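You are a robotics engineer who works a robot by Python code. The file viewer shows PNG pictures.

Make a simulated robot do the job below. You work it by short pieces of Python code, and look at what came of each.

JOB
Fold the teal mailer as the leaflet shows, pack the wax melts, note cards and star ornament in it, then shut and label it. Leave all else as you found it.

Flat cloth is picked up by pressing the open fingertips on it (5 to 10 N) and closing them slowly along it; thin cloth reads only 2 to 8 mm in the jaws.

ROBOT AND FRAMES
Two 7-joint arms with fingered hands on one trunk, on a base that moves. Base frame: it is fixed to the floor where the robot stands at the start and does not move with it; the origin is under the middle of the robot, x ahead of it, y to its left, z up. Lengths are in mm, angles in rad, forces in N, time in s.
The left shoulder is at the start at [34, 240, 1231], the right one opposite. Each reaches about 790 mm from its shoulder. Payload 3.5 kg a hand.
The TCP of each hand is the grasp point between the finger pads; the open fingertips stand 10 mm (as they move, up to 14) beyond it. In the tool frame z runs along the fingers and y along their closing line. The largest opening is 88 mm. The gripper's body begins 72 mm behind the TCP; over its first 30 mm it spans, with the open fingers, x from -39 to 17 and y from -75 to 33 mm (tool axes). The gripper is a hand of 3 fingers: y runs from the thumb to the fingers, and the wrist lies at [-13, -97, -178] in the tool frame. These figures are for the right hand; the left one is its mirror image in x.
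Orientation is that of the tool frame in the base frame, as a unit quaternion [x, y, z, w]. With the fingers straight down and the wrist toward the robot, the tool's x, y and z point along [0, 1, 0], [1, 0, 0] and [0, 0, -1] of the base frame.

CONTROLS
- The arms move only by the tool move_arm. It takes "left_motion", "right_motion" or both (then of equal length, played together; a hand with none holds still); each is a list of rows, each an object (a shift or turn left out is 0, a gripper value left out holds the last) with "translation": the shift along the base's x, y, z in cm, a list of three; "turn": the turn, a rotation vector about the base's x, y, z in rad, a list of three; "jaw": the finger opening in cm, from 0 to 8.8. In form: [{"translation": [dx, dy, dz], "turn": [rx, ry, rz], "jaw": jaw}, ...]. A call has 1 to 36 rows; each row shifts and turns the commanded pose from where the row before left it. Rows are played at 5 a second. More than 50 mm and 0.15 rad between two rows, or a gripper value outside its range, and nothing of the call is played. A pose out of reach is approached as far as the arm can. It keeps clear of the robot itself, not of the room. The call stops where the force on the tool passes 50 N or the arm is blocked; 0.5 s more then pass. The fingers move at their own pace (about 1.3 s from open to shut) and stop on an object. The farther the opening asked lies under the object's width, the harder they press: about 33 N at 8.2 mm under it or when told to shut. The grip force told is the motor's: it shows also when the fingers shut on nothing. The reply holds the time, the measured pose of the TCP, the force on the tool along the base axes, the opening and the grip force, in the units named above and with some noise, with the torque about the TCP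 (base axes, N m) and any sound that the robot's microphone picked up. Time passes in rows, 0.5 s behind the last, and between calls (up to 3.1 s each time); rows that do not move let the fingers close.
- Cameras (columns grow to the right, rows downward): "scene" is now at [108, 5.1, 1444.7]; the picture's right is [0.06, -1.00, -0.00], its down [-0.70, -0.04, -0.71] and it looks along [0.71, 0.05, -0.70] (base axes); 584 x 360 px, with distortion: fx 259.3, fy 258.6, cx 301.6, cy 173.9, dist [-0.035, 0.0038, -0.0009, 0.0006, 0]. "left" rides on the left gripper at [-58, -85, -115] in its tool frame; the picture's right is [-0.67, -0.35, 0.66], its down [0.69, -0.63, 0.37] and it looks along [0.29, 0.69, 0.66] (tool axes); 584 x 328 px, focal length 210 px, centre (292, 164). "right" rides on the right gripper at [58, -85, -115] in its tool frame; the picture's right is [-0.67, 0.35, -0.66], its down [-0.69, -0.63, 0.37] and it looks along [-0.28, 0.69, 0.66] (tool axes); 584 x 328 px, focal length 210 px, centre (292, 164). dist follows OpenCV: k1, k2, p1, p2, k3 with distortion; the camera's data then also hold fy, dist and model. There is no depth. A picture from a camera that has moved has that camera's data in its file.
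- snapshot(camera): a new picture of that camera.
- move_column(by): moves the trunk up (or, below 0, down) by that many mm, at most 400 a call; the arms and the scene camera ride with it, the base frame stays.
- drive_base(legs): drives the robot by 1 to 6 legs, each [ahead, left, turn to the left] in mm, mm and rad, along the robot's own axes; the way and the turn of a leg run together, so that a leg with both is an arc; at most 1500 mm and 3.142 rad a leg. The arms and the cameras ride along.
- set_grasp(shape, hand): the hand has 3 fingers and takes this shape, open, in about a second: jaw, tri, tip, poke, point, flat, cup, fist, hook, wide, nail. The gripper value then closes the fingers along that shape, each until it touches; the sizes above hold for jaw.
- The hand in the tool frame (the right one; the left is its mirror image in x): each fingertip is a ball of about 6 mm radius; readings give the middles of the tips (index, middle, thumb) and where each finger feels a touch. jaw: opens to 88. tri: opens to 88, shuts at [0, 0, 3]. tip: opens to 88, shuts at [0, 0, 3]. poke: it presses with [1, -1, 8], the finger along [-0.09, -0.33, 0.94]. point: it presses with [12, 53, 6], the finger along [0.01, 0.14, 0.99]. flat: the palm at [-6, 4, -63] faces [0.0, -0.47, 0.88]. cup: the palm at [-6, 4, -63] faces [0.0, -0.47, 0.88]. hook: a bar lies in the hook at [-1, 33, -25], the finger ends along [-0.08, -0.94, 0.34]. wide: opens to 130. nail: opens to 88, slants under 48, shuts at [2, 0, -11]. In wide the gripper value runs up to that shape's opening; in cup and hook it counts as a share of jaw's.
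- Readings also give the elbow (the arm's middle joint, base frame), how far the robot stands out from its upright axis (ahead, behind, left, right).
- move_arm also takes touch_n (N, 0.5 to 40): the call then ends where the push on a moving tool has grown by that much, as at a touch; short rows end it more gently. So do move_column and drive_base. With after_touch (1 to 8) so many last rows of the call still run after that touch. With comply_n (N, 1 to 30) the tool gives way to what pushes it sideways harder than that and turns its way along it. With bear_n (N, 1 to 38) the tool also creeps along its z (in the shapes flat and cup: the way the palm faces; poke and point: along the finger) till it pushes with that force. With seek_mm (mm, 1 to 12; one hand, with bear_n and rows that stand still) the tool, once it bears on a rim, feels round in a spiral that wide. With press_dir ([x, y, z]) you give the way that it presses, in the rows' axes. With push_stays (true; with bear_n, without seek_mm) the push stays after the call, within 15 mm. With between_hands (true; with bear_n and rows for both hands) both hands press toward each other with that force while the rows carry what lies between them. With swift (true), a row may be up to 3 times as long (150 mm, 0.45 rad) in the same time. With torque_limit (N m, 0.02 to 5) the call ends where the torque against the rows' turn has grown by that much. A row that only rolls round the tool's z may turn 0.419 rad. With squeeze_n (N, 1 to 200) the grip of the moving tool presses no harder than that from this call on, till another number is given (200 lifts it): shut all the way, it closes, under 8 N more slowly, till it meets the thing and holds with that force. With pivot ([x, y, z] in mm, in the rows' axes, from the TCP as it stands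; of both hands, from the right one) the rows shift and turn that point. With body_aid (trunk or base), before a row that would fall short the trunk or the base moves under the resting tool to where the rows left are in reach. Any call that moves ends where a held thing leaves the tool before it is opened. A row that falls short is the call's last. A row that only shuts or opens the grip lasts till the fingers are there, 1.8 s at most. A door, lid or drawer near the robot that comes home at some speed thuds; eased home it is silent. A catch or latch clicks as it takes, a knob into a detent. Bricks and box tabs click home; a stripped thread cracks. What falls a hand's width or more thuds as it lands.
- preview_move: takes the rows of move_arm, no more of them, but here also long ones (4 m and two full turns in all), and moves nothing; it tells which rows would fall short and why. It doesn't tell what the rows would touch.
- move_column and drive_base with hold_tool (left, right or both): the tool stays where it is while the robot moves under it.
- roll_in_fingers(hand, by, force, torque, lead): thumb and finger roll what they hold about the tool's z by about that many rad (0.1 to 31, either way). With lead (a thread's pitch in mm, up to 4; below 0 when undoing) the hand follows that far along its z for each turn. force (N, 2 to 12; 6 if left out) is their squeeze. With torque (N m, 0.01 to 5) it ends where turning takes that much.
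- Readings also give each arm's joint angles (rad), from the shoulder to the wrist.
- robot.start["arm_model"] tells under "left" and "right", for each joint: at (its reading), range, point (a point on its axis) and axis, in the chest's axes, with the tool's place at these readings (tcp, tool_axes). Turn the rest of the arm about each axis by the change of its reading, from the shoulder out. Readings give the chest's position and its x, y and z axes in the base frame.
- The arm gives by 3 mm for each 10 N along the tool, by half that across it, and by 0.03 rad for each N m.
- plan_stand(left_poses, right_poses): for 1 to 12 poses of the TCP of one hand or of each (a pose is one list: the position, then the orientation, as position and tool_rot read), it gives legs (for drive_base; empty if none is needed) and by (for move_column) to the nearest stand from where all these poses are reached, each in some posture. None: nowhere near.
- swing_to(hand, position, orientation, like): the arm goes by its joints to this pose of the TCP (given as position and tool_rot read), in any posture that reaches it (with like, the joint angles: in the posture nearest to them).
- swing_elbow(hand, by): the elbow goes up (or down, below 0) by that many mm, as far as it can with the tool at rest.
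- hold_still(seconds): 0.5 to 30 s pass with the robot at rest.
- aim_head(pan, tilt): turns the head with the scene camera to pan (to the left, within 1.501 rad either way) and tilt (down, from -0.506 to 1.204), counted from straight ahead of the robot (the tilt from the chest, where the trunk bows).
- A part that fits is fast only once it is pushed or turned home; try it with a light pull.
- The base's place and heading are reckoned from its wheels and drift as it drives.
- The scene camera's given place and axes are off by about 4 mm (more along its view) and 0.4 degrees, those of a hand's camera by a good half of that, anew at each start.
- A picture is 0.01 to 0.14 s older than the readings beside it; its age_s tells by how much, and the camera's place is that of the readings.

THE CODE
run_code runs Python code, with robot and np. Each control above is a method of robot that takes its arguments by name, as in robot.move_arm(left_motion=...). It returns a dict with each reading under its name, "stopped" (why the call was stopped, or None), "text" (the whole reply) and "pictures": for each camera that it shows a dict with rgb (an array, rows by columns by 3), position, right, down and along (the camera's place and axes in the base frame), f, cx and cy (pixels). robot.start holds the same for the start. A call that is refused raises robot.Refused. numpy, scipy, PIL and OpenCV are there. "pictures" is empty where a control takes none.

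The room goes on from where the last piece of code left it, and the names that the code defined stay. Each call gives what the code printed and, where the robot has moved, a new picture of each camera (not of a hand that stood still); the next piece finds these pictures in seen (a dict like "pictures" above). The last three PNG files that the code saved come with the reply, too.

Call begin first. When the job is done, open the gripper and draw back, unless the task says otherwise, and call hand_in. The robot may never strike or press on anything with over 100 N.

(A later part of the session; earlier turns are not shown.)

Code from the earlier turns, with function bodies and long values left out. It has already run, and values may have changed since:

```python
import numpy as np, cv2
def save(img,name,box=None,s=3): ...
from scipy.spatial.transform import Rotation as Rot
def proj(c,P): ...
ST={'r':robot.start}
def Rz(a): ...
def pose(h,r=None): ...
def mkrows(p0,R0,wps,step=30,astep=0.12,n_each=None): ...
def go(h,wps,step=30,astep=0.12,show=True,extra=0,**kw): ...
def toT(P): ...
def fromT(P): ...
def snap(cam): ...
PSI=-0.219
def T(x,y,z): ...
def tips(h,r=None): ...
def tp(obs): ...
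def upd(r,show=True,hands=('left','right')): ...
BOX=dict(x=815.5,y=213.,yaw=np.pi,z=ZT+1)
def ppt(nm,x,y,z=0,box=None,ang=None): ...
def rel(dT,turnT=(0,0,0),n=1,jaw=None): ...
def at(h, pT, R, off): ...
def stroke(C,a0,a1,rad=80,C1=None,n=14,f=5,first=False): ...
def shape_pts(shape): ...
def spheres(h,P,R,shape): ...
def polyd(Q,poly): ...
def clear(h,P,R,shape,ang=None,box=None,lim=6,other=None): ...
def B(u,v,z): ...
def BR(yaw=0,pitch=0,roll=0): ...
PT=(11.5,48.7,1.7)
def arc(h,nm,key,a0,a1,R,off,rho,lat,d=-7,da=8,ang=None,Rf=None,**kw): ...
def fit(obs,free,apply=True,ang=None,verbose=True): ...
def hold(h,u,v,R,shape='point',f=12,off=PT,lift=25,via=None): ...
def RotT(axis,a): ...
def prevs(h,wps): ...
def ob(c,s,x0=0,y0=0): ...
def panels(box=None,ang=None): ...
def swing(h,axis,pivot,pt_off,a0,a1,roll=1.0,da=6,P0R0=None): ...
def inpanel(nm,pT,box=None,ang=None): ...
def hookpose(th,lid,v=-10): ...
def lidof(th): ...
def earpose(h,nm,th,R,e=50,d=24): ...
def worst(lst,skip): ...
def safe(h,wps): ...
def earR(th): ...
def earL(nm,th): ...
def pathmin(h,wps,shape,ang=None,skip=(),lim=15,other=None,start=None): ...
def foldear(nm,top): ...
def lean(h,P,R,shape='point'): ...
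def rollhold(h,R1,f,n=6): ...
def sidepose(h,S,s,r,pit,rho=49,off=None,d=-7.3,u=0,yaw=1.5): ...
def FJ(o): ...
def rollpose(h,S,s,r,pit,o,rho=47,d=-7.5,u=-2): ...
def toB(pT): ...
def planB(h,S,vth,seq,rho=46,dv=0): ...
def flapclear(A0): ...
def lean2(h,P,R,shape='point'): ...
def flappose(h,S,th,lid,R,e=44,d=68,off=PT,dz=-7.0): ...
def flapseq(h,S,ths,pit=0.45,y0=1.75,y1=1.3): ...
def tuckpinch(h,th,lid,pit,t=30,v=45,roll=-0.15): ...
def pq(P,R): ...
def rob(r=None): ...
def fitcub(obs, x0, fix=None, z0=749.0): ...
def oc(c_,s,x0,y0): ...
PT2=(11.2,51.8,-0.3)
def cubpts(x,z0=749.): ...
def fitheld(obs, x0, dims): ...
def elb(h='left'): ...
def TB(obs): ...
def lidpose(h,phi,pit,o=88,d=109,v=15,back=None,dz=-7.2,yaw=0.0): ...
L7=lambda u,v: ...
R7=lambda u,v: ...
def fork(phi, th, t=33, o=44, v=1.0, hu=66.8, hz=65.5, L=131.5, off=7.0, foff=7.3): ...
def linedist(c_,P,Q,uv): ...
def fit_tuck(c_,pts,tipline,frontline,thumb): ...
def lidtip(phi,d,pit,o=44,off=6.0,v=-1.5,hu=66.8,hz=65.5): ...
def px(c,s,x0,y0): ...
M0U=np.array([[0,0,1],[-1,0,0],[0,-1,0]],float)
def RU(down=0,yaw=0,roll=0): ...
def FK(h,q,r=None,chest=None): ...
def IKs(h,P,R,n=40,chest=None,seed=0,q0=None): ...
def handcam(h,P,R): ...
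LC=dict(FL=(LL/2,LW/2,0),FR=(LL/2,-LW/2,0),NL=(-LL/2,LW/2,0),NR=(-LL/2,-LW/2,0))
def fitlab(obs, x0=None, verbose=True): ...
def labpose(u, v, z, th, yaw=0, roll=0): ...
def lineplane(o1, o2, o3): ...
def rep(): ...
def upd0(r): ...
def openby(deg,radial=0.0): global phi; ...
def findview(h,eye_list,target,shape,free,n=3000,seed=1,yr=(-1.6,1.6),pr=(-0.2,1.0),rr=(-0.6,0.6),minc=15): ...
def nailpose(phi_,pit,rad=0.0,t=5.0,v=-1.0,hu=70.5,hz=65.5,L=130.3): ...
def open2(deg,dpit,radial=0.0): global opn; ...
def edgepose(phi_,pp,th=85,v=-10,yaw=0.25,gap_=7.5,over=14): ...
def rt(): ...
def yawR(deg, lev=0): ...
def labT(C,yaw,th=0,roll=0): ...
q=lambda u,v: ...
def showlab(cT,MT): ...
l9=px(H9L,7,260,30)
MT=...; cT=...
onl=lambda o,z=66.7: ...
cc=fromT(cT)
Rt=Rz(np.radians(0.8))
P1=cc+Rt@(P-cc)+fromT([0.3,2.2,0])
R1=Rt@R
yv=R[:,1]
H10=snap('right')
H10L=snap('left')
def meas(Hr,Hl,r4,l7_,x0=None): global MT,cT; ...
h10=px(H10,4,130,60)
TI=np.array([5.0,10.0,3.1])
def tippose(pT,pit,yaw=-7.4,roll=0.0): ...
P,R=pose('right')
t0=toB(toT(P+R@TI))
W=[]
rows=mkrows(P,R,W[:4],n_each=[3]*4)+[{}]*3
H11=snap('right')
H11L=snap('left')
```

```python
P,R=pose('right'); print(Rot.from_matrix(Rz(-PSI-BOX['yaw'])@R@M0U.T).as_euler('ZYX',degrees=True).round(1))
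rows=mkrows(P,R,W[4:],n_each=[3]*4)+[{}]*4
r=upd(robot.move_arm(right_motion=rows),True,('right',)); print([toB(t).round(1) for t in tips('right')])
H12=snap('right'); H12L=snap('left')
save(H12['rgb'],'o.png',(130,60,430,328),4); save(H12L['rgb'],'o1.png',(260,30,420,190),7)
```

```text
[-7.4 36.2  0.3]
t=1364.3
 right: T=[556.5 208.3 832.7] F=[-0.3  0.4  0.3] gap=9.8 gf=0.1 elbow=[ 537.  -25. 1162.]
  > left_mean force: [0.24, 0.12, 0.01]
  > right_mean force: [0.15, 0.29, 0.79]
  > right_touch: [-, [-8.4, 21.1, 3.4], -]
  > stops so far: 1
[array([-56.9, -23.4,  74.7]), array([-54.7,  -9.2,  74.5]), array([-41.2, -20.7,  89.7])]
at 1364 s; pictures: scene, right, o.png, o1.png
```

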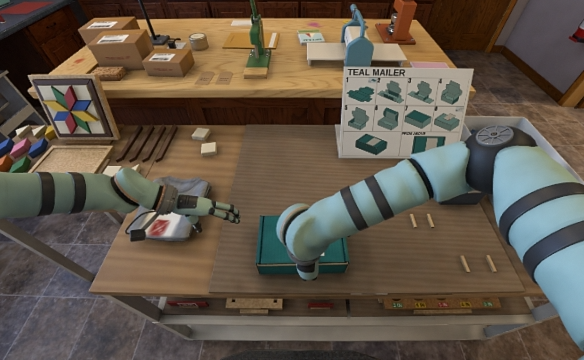

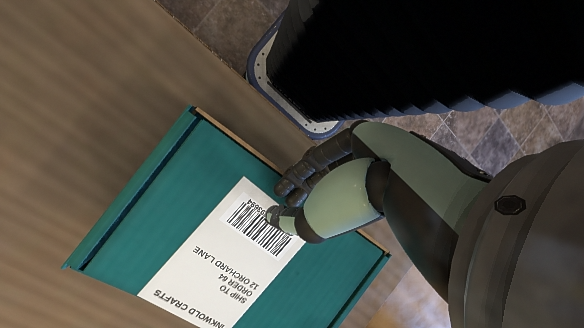

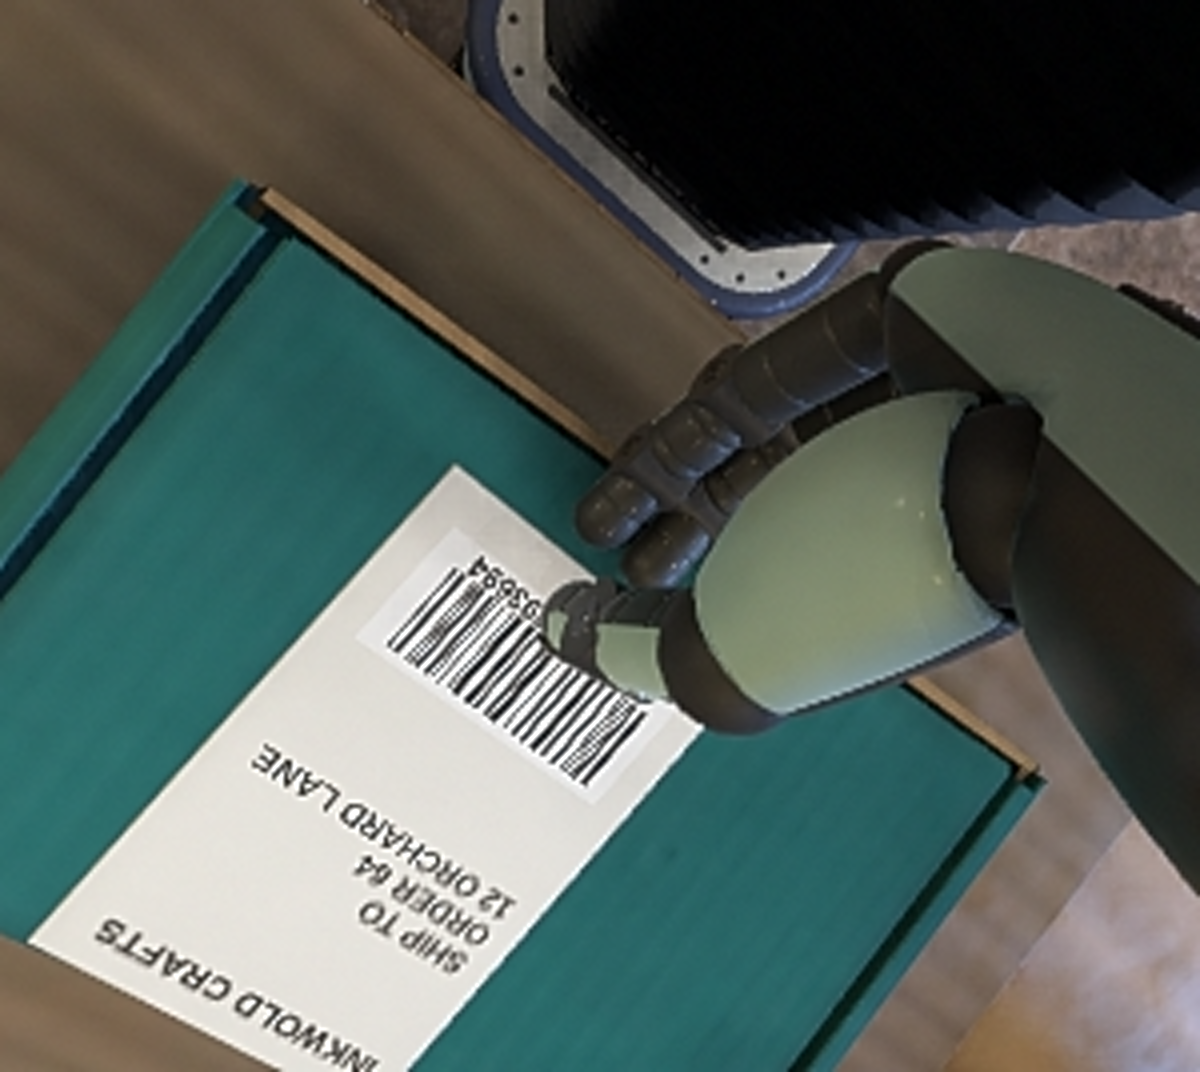

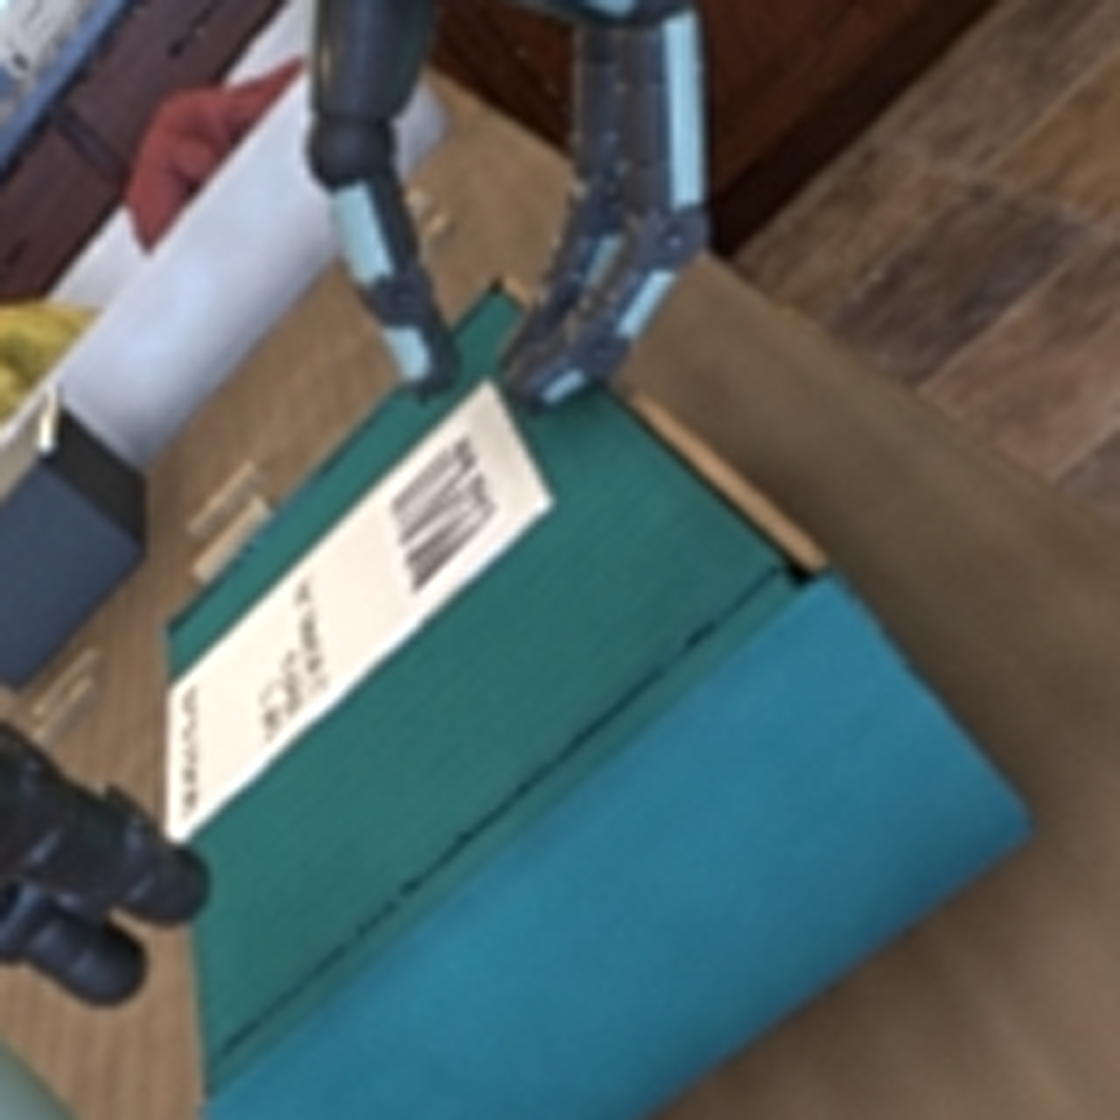

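```python
h12=px(H12,4,130,60); l12=px(H12L,7,260,30)
print('right',[onl(h12(*p),67) for p in [(455,463),(27,943)]],'left',[onl(l12(*p),67) for p in [(486,379),(553,500),(168,692),(170,846)]])
P,R=pose('right')
W=[(P+fromT([-3,0,12]),R),(T(*B(-40,-20,150)),RU(0.7,BOX['yaw']))]
safe('right',W); go('right',W,step=12,extra=3)
H13=snap('right'); S13=snap('scene'); save(H13['rgb'],'o.png',(100,60,400,328),4)
```

```text
right [[-49.5, -52.8], [65.2, -61.5]] left [[-46.2, -60.9], [-41.8, 20.5], [70.3, -68.2], [73.1, 11.5]]
  > stops so far: 1
t=1366.4
 right: T=[566.4 207.1 898.1] F=[0.4 0.1 0.4] gap=9.9 gf=0.0 elbow=[ 540.  -34. 1216.]
  > left_mean force: [-0.14, 0.23, 0.15]
  > right_mean force: [-0.24, -0.34, 0.08]
  > stops so far: 1
at 1366 s; pictures: scene, right, o.png
```

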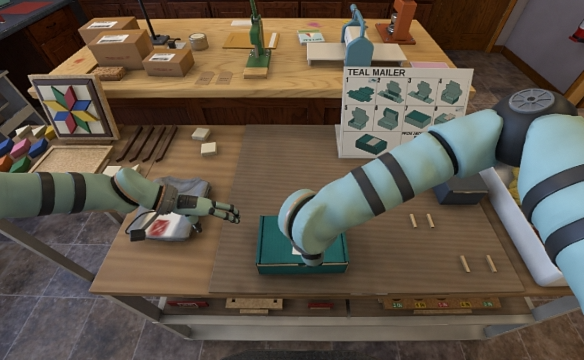

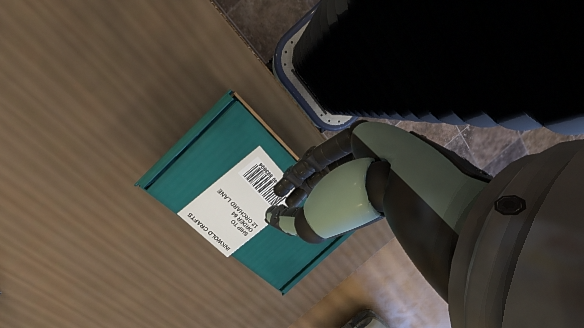

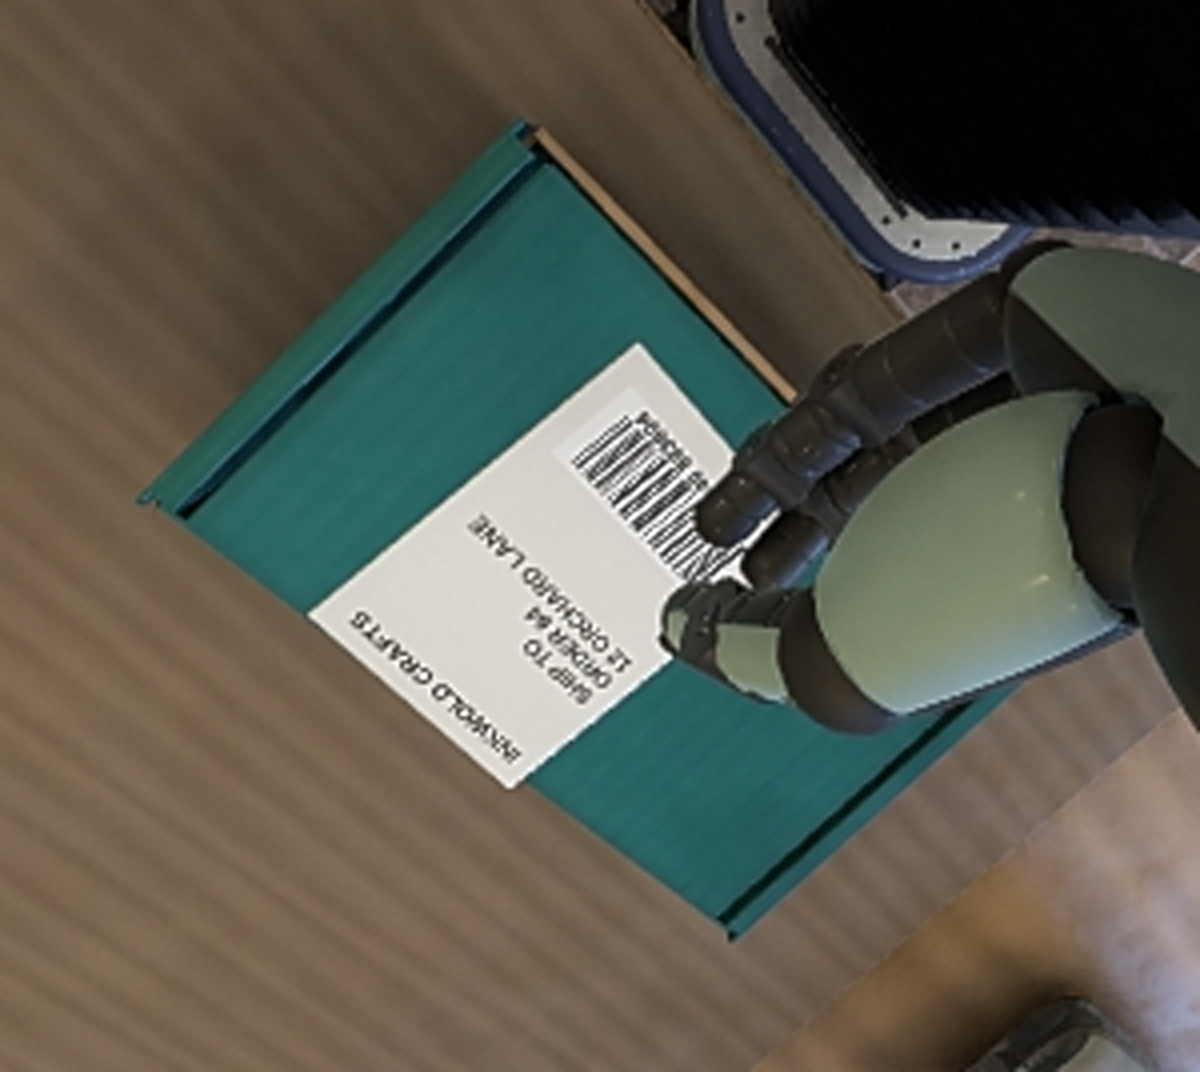

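```python
h13=px(H13,4,100,60)
def labrep(h,lab,box):
    bx={k:np.array(onl(h(*v))) for k,v in box.items()}; print('box',{k:v.tolist() for k,v in bx.items()})
    lb={k:np.array(onl(h(*v),67.2)) for k,v in lab.items()}; print('label',{k:v.tolist() for k,v in lb.items()})
    A_=np.array([LC[k][:2] for k in lb]); B_=np.array(list(lb.values())); a0,b0=A_.mean(0),B_.mean(0); H_=(A_-a0).T@(B_-b0)
    th=np.arctan2(H_[0,1]-H_[1,0],H_[0,0]+H_[1,1]); Rm=Rz(th)[:2,:2]; c=b0-Rm@a0
    print('label centre',c.round(1),'yaw',np.degrees(th).round(1),'res',np.linalg.norm((A_@Rm.T+c)-B_,axis=1).round(1)); return c,th
labrep(h13,dict(NR=(640,342),FR=(307,614),FL=(510,790)),dict(sRf=(523,119),sRb=(136,500),sLb=(731,942),lidFR=(553,165),lidBR=(186,519),lidBL=(719,919)))
upd(robot.set_grasp(shape='point',hand='left'),True,('left',)); print(ST['r']['left_fingertips'],PT,PT2)
RLp=BR(-1.45,0.0,0); oth=('right',*pose('right'),('jaw',10))
wl=[(at('left',B(55,70,120),RLp,PT2),RLp),(at('left',B(58,45,82),RLp,PT2),RLp)]
more=[(at('left',B(82,8,82),RLp,PT2),RLp),(at('left',B(82,8,67),RLp,PT2),RLp),(at('left',B(60,8,73),RLp,PT2),RLp)]
print(pathmin('left',wl+more,'point',lim=20,other=oth)); safe('left',wl+more)
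```

```text
box {'sRf': [-67.5, -109.7], 'sRb': [68.6, -110.5], 'sLb': [69.0, 108.2], 'lidFR': [-65.0, -97.6], 'lidBR': [64.7, -99.2], 'lidBL': [65.1, 98.5]}
label {'NR': [-49.2, -51.8], 'FR': [65.4, -61.2], 'FL': [71.5, 15.9]}
label centre [ 11.2 -18.2] yaw -4.5 res [0.5 0.5 0.7]
t=1368.0
 left: T=[616.4 432.9 859. ] F=[ 0.  -0.9 -0.1] gap=0.0 gf=0.0 elbow=[ 427.  701. 1190.]
  > stops so far: 1
[[-12.2, 55.2, -0.5], [8.2, -7.3, -42.9], [-15.4, 28.2, -21.5]] (11.5, 48.7, 1.7) (11.2, 51.8, -0.3)
{'back': ('idx3', -2.8, 4), 'lid': ('idx3', -2.8, 4)}
at 1368 s; pictures: scene, left
```

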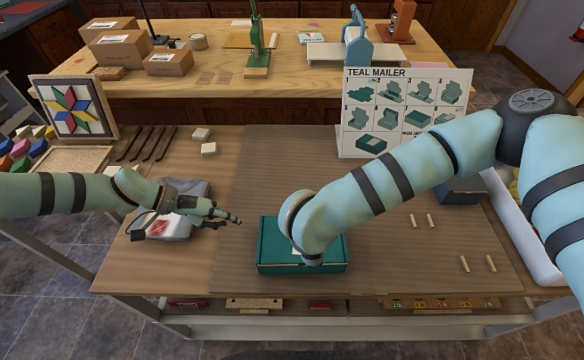

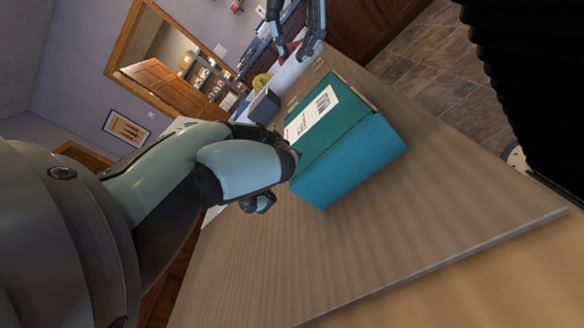

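```python
def ltip(): return toB(tips('left')[0])
def lmove(tgt,n=3,still=3,**kw):
    d_=np.array(tgt,float)-ltip(); dT=Rz(BOX['yaw'])@d_
    return upd0(robot.move_arm(left_motion=rel(dT,n=n)+[{}]*still,**kw))
def lrel(d_,n=1,still=3,**kw):
    r=upd0(robot.move_arm(left_motion=rel(Rz(BOX['yaw'])@np.array(d_,float),n=n)+[{}]*still,**kw))
    t_=r.get('left_touch'); P,R=pose('left')
    print('tip',ltip().round(1),'F',toT(r.get('left_mean force',r['left_wrist_force'])).round(2),'touch',None if not t_ or t_[0] is None else toB(toT(P+R@np.array(t_[0]))).round(1),r['stopped']); return r
go('left',wl,step=18,extra=2,show=False); print(ltip().round(1))
lmove((58,45,76.5)); print(ltip().round(1))
for k in range(7):
    r=lrel((0,0,-0.8),still=4)
    if r.get('left_touch') and r['left_touch'][0] is not None: break
H14=snap('right'); save(H14['rgb'],'o.png',(140,160,320,320),6)
```

```text
> stops so far: 1
  > stops so far: 1
[57.5 42.1 79.9]
[59.3 45.6 76.4]
tip [59.7 43.9 77. ] F [ 0.13 -0.48  0.06] touch None None
tip [58.9 44.7 76.6] F [0.31 0.23 0.  ] touch None None
tip [59.7 44.5 74.2] F [ 0.25 -0.27 -0.21] touch None None
tip [59.7 44.5 74.2] F [-0.15 -0.1  -0.15] touch None None
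tip [59.9 44.9 73.8] F [ 0.05 -0.09 -0.24] touch None None
tip [59.2 45.1 73.1] F [-0.03 -0.04  0.07] touch None None
tip [59.2 45.6 71.6] F [-0.15  0.08  0.22] touch None None
at 1380 s; pictures: scene, left, o.png
```

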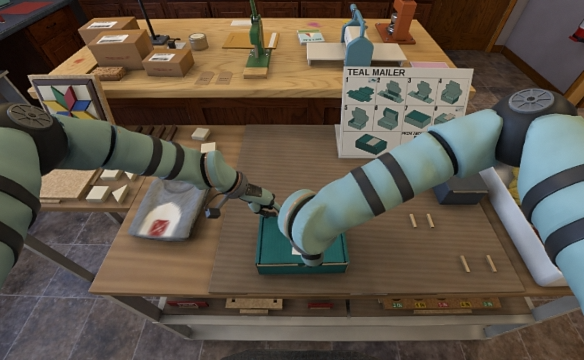

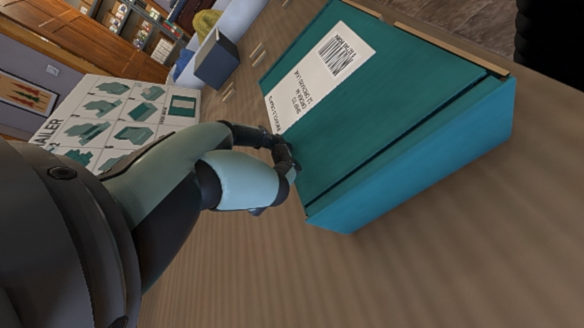

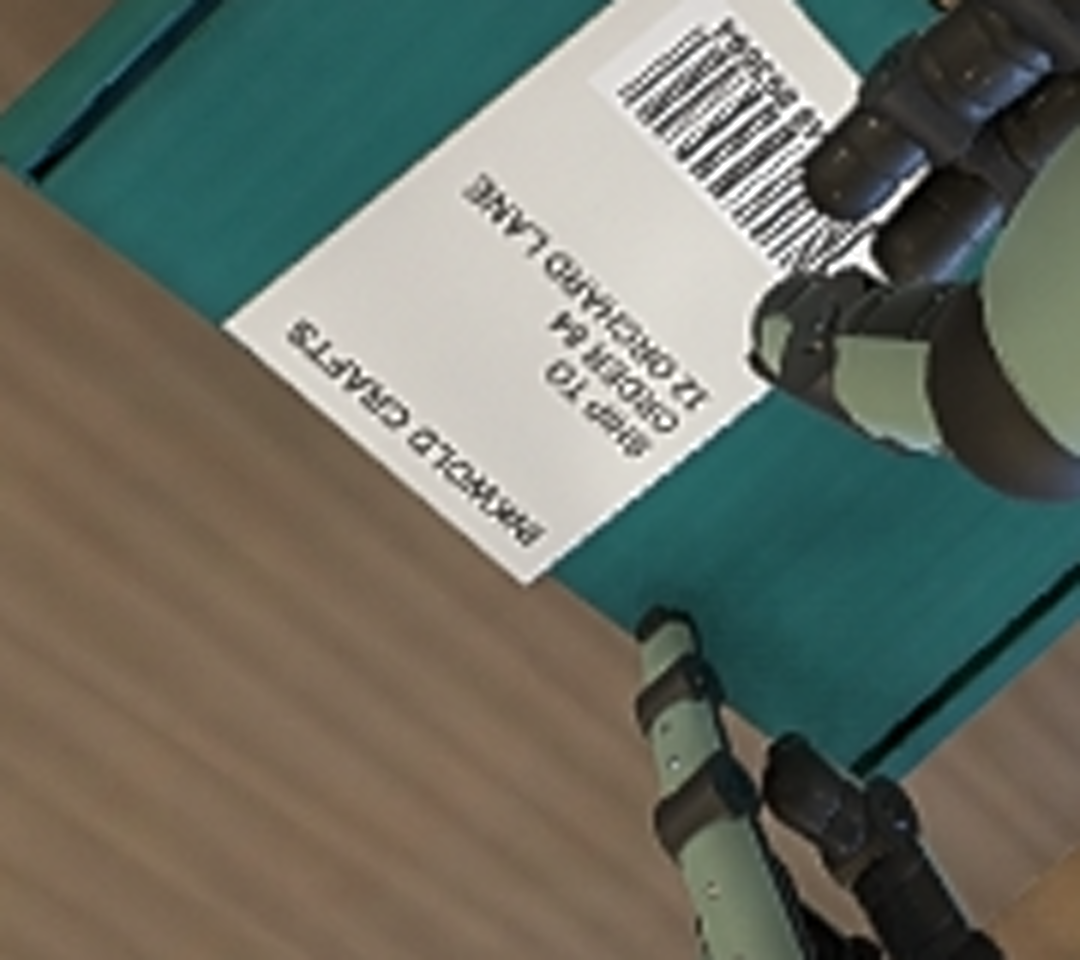

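```python
for k in range(6):
    r=lrel((0,0,-0.7),still=5)
    if r.get('left_touch') and r['left_touch'][0] is not None: break
r=lrel((0,0,-0.7),still=5)
print(r['left_fingertips'])
H14=snap('right'); print('finger in picture',((proj(H14,fromT(tips('left')[0]))[0]-[140,160])*6).round()); save(H14['rgb'],'o.png',(140,160,320,320),6)
```

```text
tip [59.1 45.7 71.5] F [0.3  0.09 0.1 ] touch None None
tip [59.1 45.1 70.2] F [-0.23  0.03  0.43] touch [58.9 45.6 64.6] None
tip [58.6 44.8 70.7] F [0.14 0.12 1.52] touch [58.1 45.1 66.1] None
[[-12.3, 53.1, -0.2], [8.4, -6.4, -48.9], [-14.8, 25.6, -23.4]]
finger in picture [678. 635.]
at 1384 s; pictures: scene, left, o.png
```

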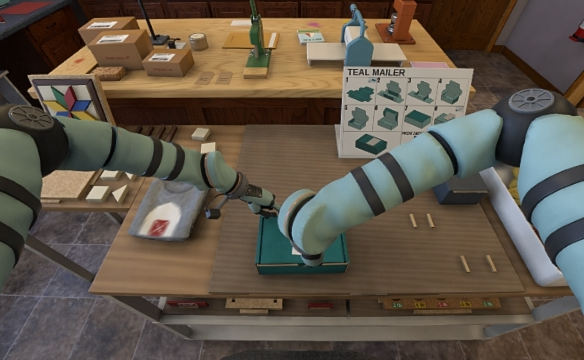

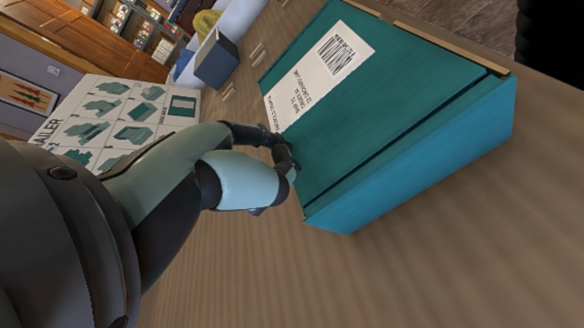

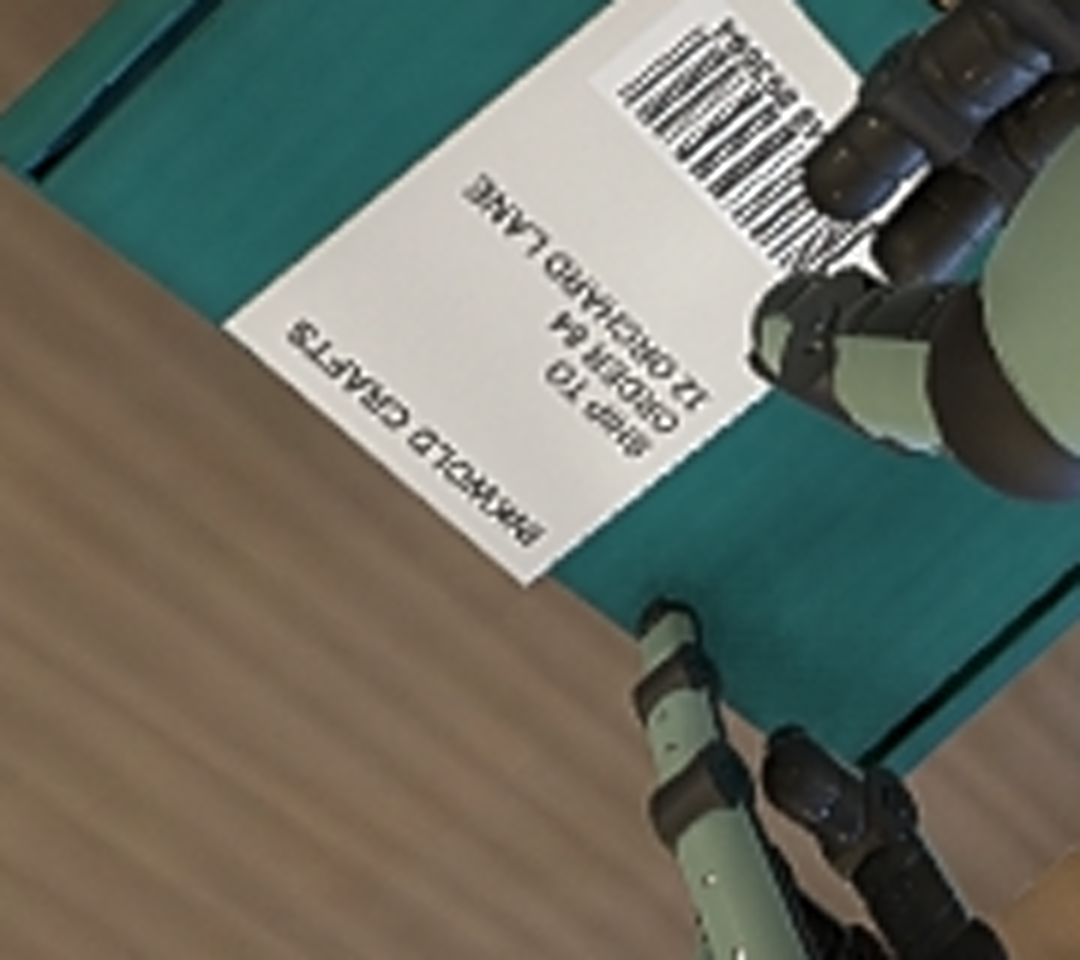

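```python
lrel((0,0,12),n=3,still=1); lmove((82,-2,82),n=5,still=2); lmove((81,-2,68),n=4,still=3); print(ltip().round(1))
lmove((78,-2,68),n=2,still=3); print(ltip().round(1))
for k in range(8):
    r=lrel((-1.0,0.15,0),still=3)
    if (r.get('left_touch') and r['left_touch'][0] is not None) or ltip()[0]<70.5: break
H15=snap('right'); save(H15['rgb'],'o.png',(100,60,400,328),4)
```

```text
tip [58.8 44.6 82.5] F [ 0.25  0.26 -0.7 ] touch None None
[81.2 -1.6 67.7]
[77.6 -2.2 68. ]
tip [76.4 -1.9 68.1] F [0.41 0.16 0.06] touch None None
tip [75.8 -0.9 69.4] F [-0.14  0.01 -0.07] touch None None
tip [74.2 -2.4 67.9] F [-0.01  0.09 -0.29] touch None None
tip [74.  -1.4 67.4] F [ 0.02 -0.05 -0.14] touch None None
tip [72.8 -0.4 67.1] F [ 0.48  0.02 -0.11] touch None None
tip [71.  -1.3 68.8] F [0.42 0.1  0.24] touch [66.6 -0.5 65.9] None
at 1394 s; pictures: scene, left, o.png
```

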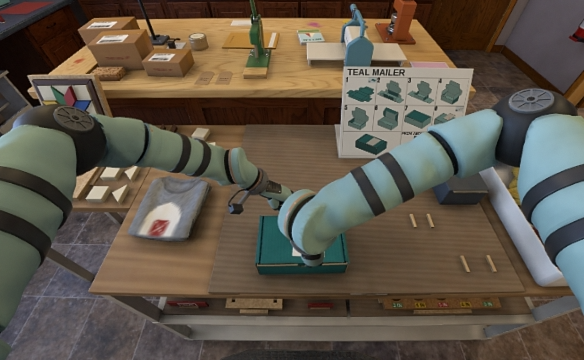

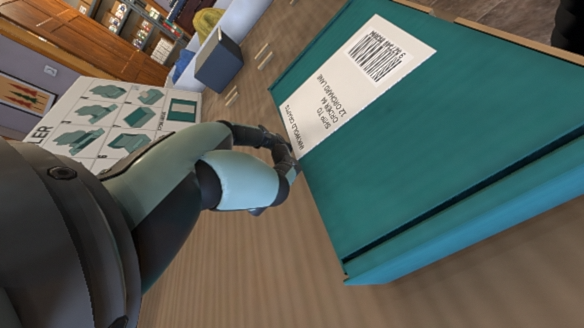

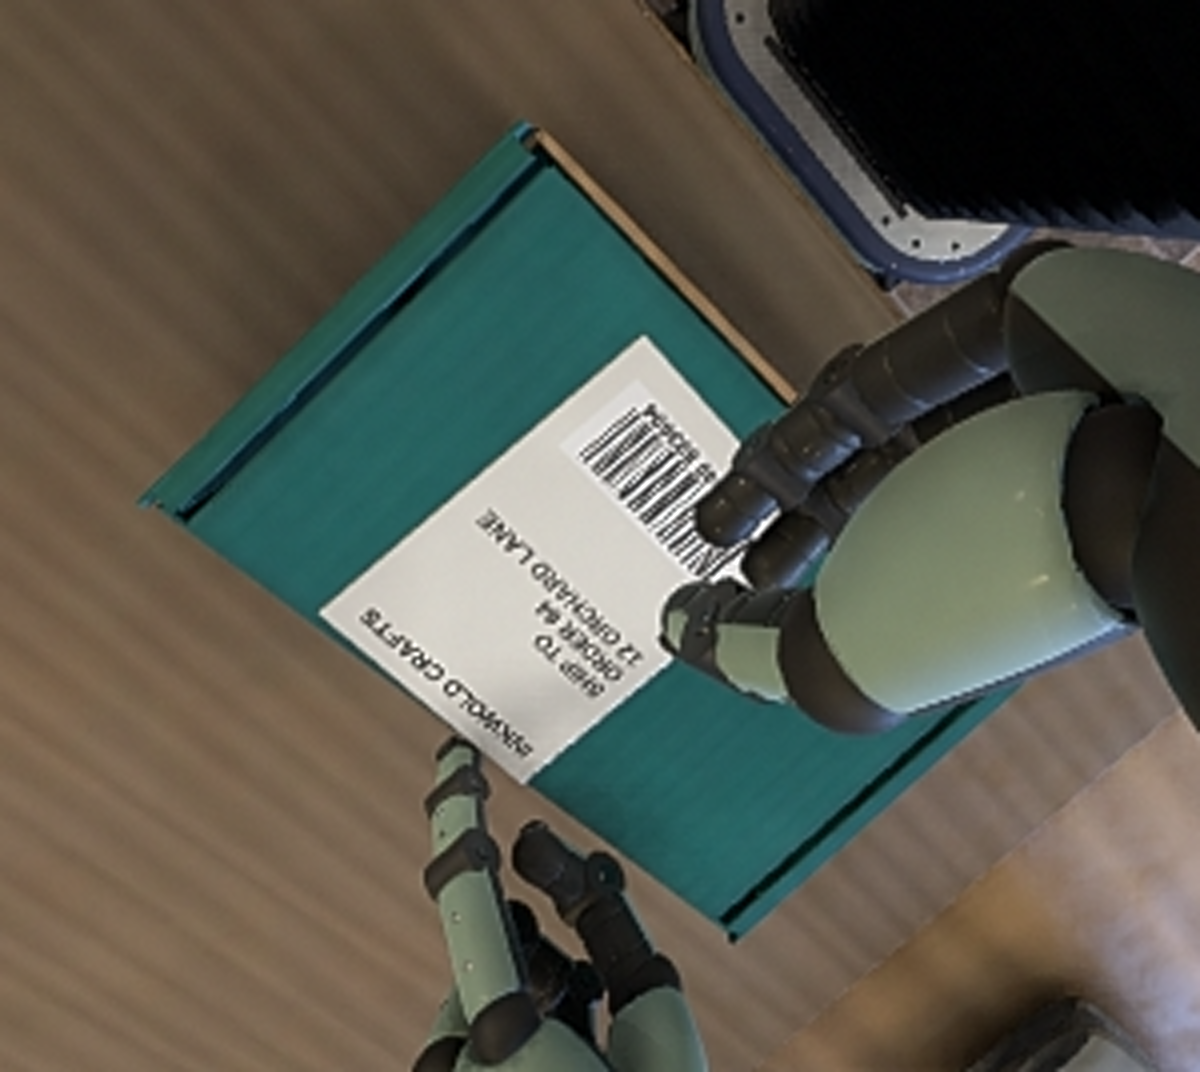

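```python
h15=px(H15,4,100,60); labrep(h15,dict(NR=(645,333),FR=(318,613),FL=(524,785)),dict(sRf=(523,120),sRb=(136,502),sLb=(731,942)))
for dz in (0.9,0.7,0.5,0.3,0.15,0):
    r=lrel((-1.0,0.2,dz),still=4)
    f=toT(r['left_mean force'])
    if np.linalg.norm(f)>2.2: break
H16=snap('right'); save(H16['rgb'],'o.png',(100,60,400,328),4)
```

```text
box {'sRf': [-67.2, -110.3], 'sRb': [69.1, -111.0], 'sLb': [69.0, 107.1]}
label {'NR': [-51.7, -53.4], 'FR': [63.5, -60.2], 'FL': [67.7, 16.8]}
label centre [  8.2 -18.5] yaw -3.3 res [0.7 0.6 0.6]
tip [71.  -0.7 70.5] F [-0.33 -0.18  0.17] touch None None
tip [71.3  1.4 69.9] F [ 0.    0.   -0.07] touch None None
tip [69.4 -0.3 70.4] F [ 0.41 -0.1  -0.12] touch None None
tip [68.8  0.3 70.4] F [-0.05 -0.04  0.26] touch None None
tip [67.8  0.1 69.8] F [ 0.1  -0.13  0.71] touch [65.4  1.2 65.7] None
tip [65.9  1.5 72.1] F [0.15 0.   0.21] touch [65.2  0.7 66.4] None
at 1401 s; pictures: scene, left, o.png
```

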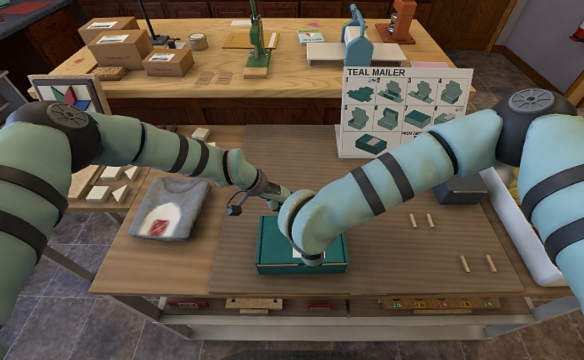

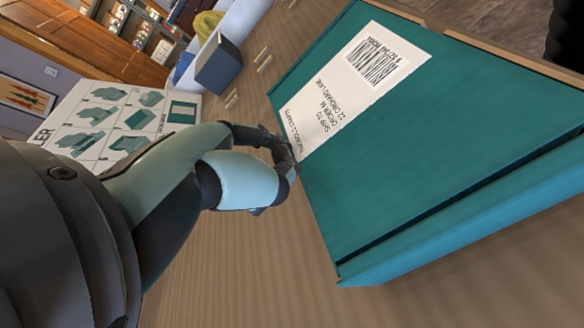

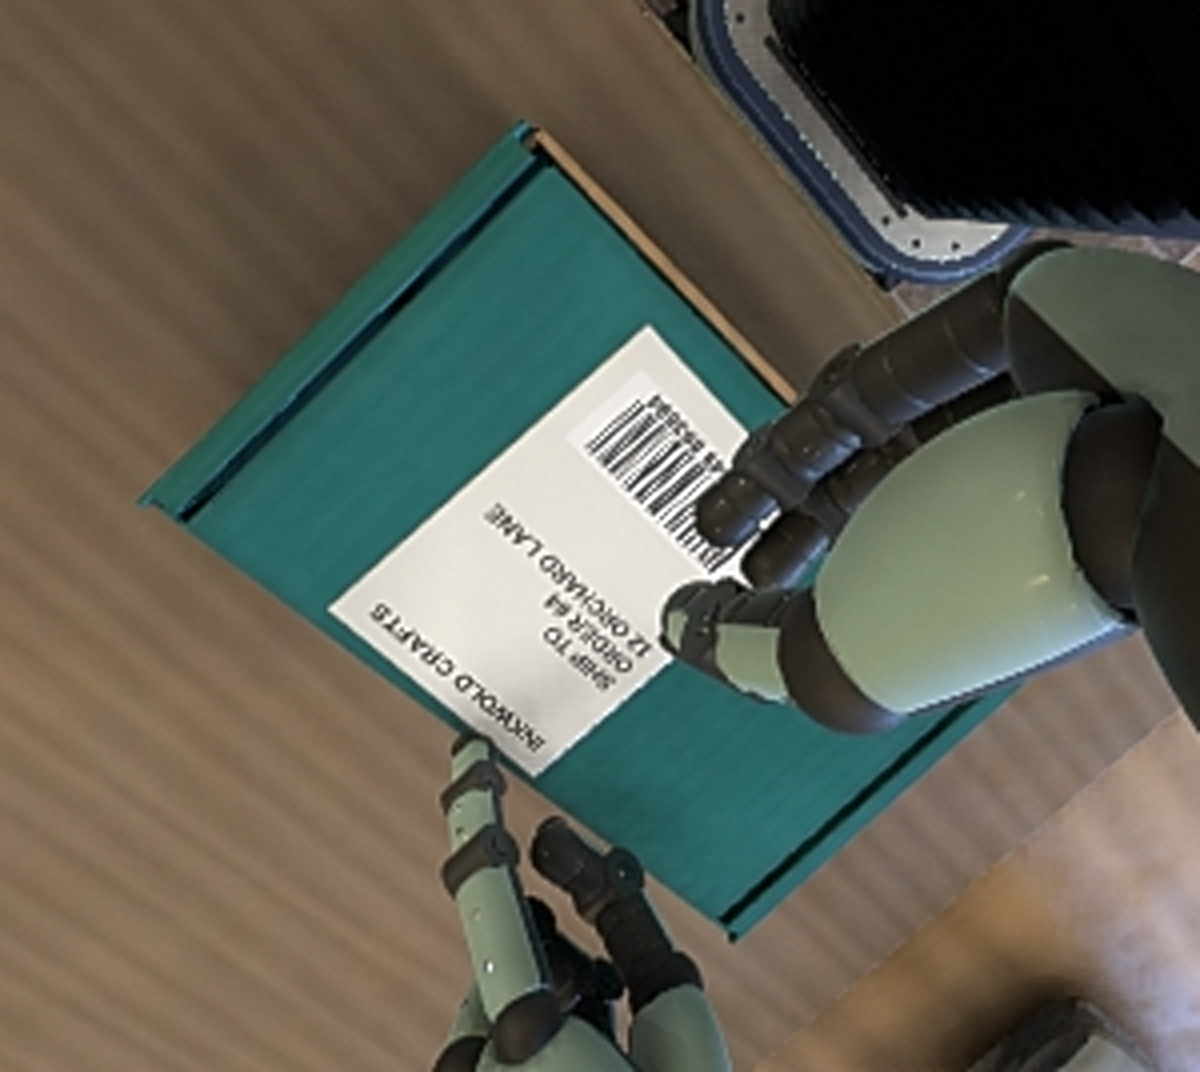

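```python
h16=px(H16,4,100,60); c_,th_=labrep(h16,dict(NR=(650,323),FR=(328,608),FL=(536,778)),dict(sRf=(523,120),sRb=(136,502),sLb=(731,942)))
for dz in (-0.2,0,0):
    r=lrel((-1.0,0.15,dz),still=4)
    f=toT(r['left_mean force'])
    if np.linalg.norm(f)>2.2: break
H17=snap('right'); save(H17['rgb'],'o.png',(100,60,400,328),4)
```

```text
box {'sRf': [-67.3, -110.2], 'sRb': [69.0, -110.9], 'sLb': [68.9, 107.2]}
label {'NR': [-54.5, -54.3], 'FR': [60.5, -59.2], 'FL': [63.7, 17.9]}
label centre [  4.7 -18.4] yaw -2.3 res [0.6 0.5 0.7]
tip [67.  -0.6 71.5] F [ 0.24 -0.13  1.24] touch [64.5 -2.4 66.8] None
tip [64.4 -0.  70. ] F [ 0.48 -0.18  1.11] touch [63.6 -0.5 65.5] None
tip [63.  -0.6 72.4] F [0.81 0.55 1.5 ] touch [61.9  0.  67.9] None
at 1405 s; pictures: scene, left, o.png
```

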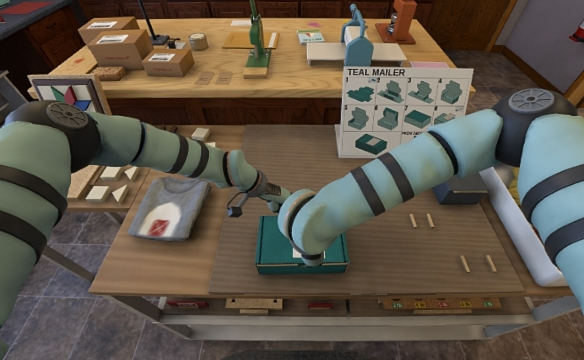

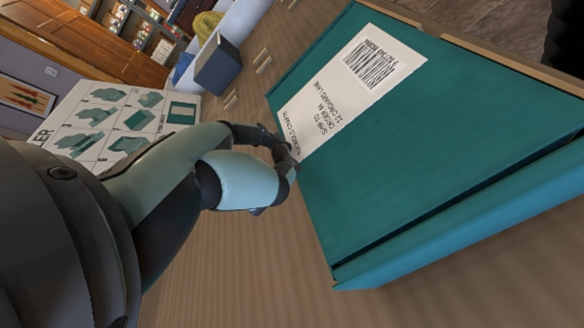

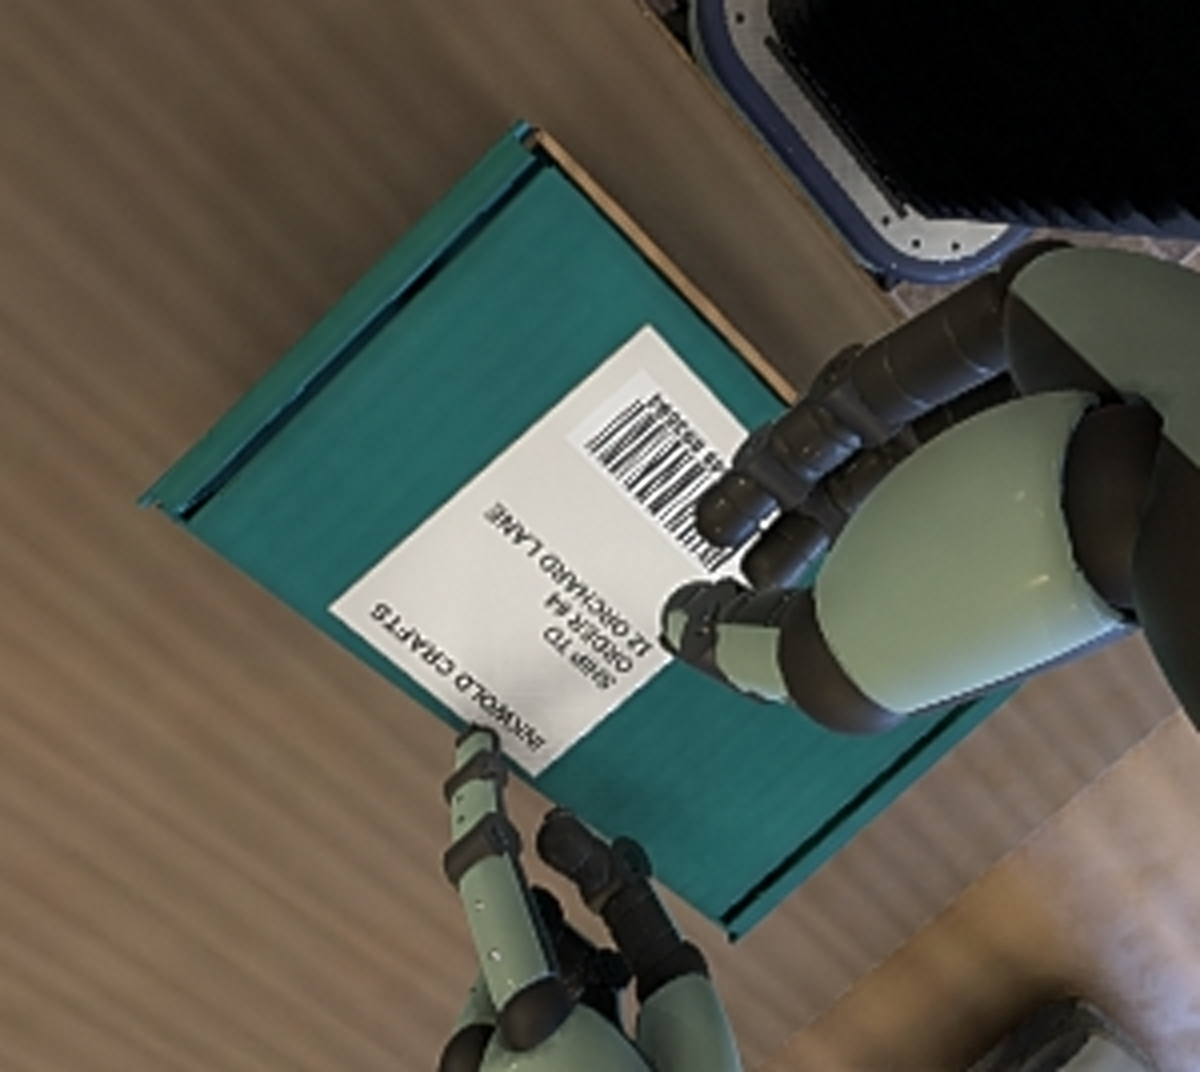

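```python
import cv2
def labpix(H):
    # centroid and area of the bright label in the lower part of the right picture (for tiny-shift checks)
    im=H['rgb'].astype(float); g_=im.min(2); return g_
def shift(Ha,Hb,box=(178,165,235,225)):
    x0,y0,x1,y1=box; a_=Ha['rgb'][y0:y1,x0:x1].astype(np.float32).min(2); b_=Hb['rgb'][y0:y1,x0:x1].astype(np.float32).min(2)
    w_=np.eye(2,3,dtype=np.float32); cv2.findTransformECC(a_,b_,w_,cv2.MOTION_TRANSLATION); return w_[:,2].round(2)
print('label shift px 15->16',shift(H15,H16),'16->17',shift(H16,H17),'box',shift(H16,H17,(130,170,160,200)))
lrel((0,0,4),n=2,still=1); lrel((8,6,0),n=3,still=1); lrel((0,0,-3.6),n=2,still=3)
for k in range(9):
    r=lrel((-1.0,0,0),still=4)
    f=toT(r['left_mean force'])
    if np.linalg.norm(f)>2.0: break
H18=snap('right'); save(H18['rgb'],'o.png',(100,60,400,328),4); print('label shift px',shift(H17,H18),'box',shift(H17,H18,(130,170,160,200)))
```

```text
label shift px 15->16 [ 2.1  -1.64] 16->17 [ 0.08 -0.16] box [ 0.11 -0.11]
tip [61.6  0.2 74.6] F [-0.03 -0.31  1.  ] touch None None
tip [70.7  6.6 74.9] F [-0.16  0.27  0.  ] touch None None
tip [70.9  8.4 70.8] F [-0.1   0.3   0.14] touch None None
tip [70.3  7.  70.4] F [-0.01  0.01 -0.1 ] touch None None
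tip [69.8  6.  72.3] F [-0.05 -0.11 -0.17] touch None None
tip [69.1  8.1 71.8] F [ 0.04 -0.28  0.19] touch None None
tip [66.6  7.1 70.9] F [0.13 0.08 0.22] touch None None
tip [66.4  6.9 70.1] F [0.23 0.14 0.6 ] touch [65.7  6.5 64.7] None
tip [64.4  6.3 73. ] F [0.75 0.16 0.85] touch [62.9  6.3 67.4] None
tip [66.3  6.4 70.9] F [ 0.38 -0.34  0.56] touch [63.9  7.3 66. ] None
tip [63.3  6.2 71.5] F [0.67 0.54 1.44] touch [62.3  5.4 67.2] None
tip [61.1  7.3 71. ] F [ 0.11 -0.21  0.86] touch [61.2  6.8 66.3] None
label shift px [ 0.04 -0.19] box [ 0.   -0.35]
at 1418 s; pictures: scene, left, o.png
```

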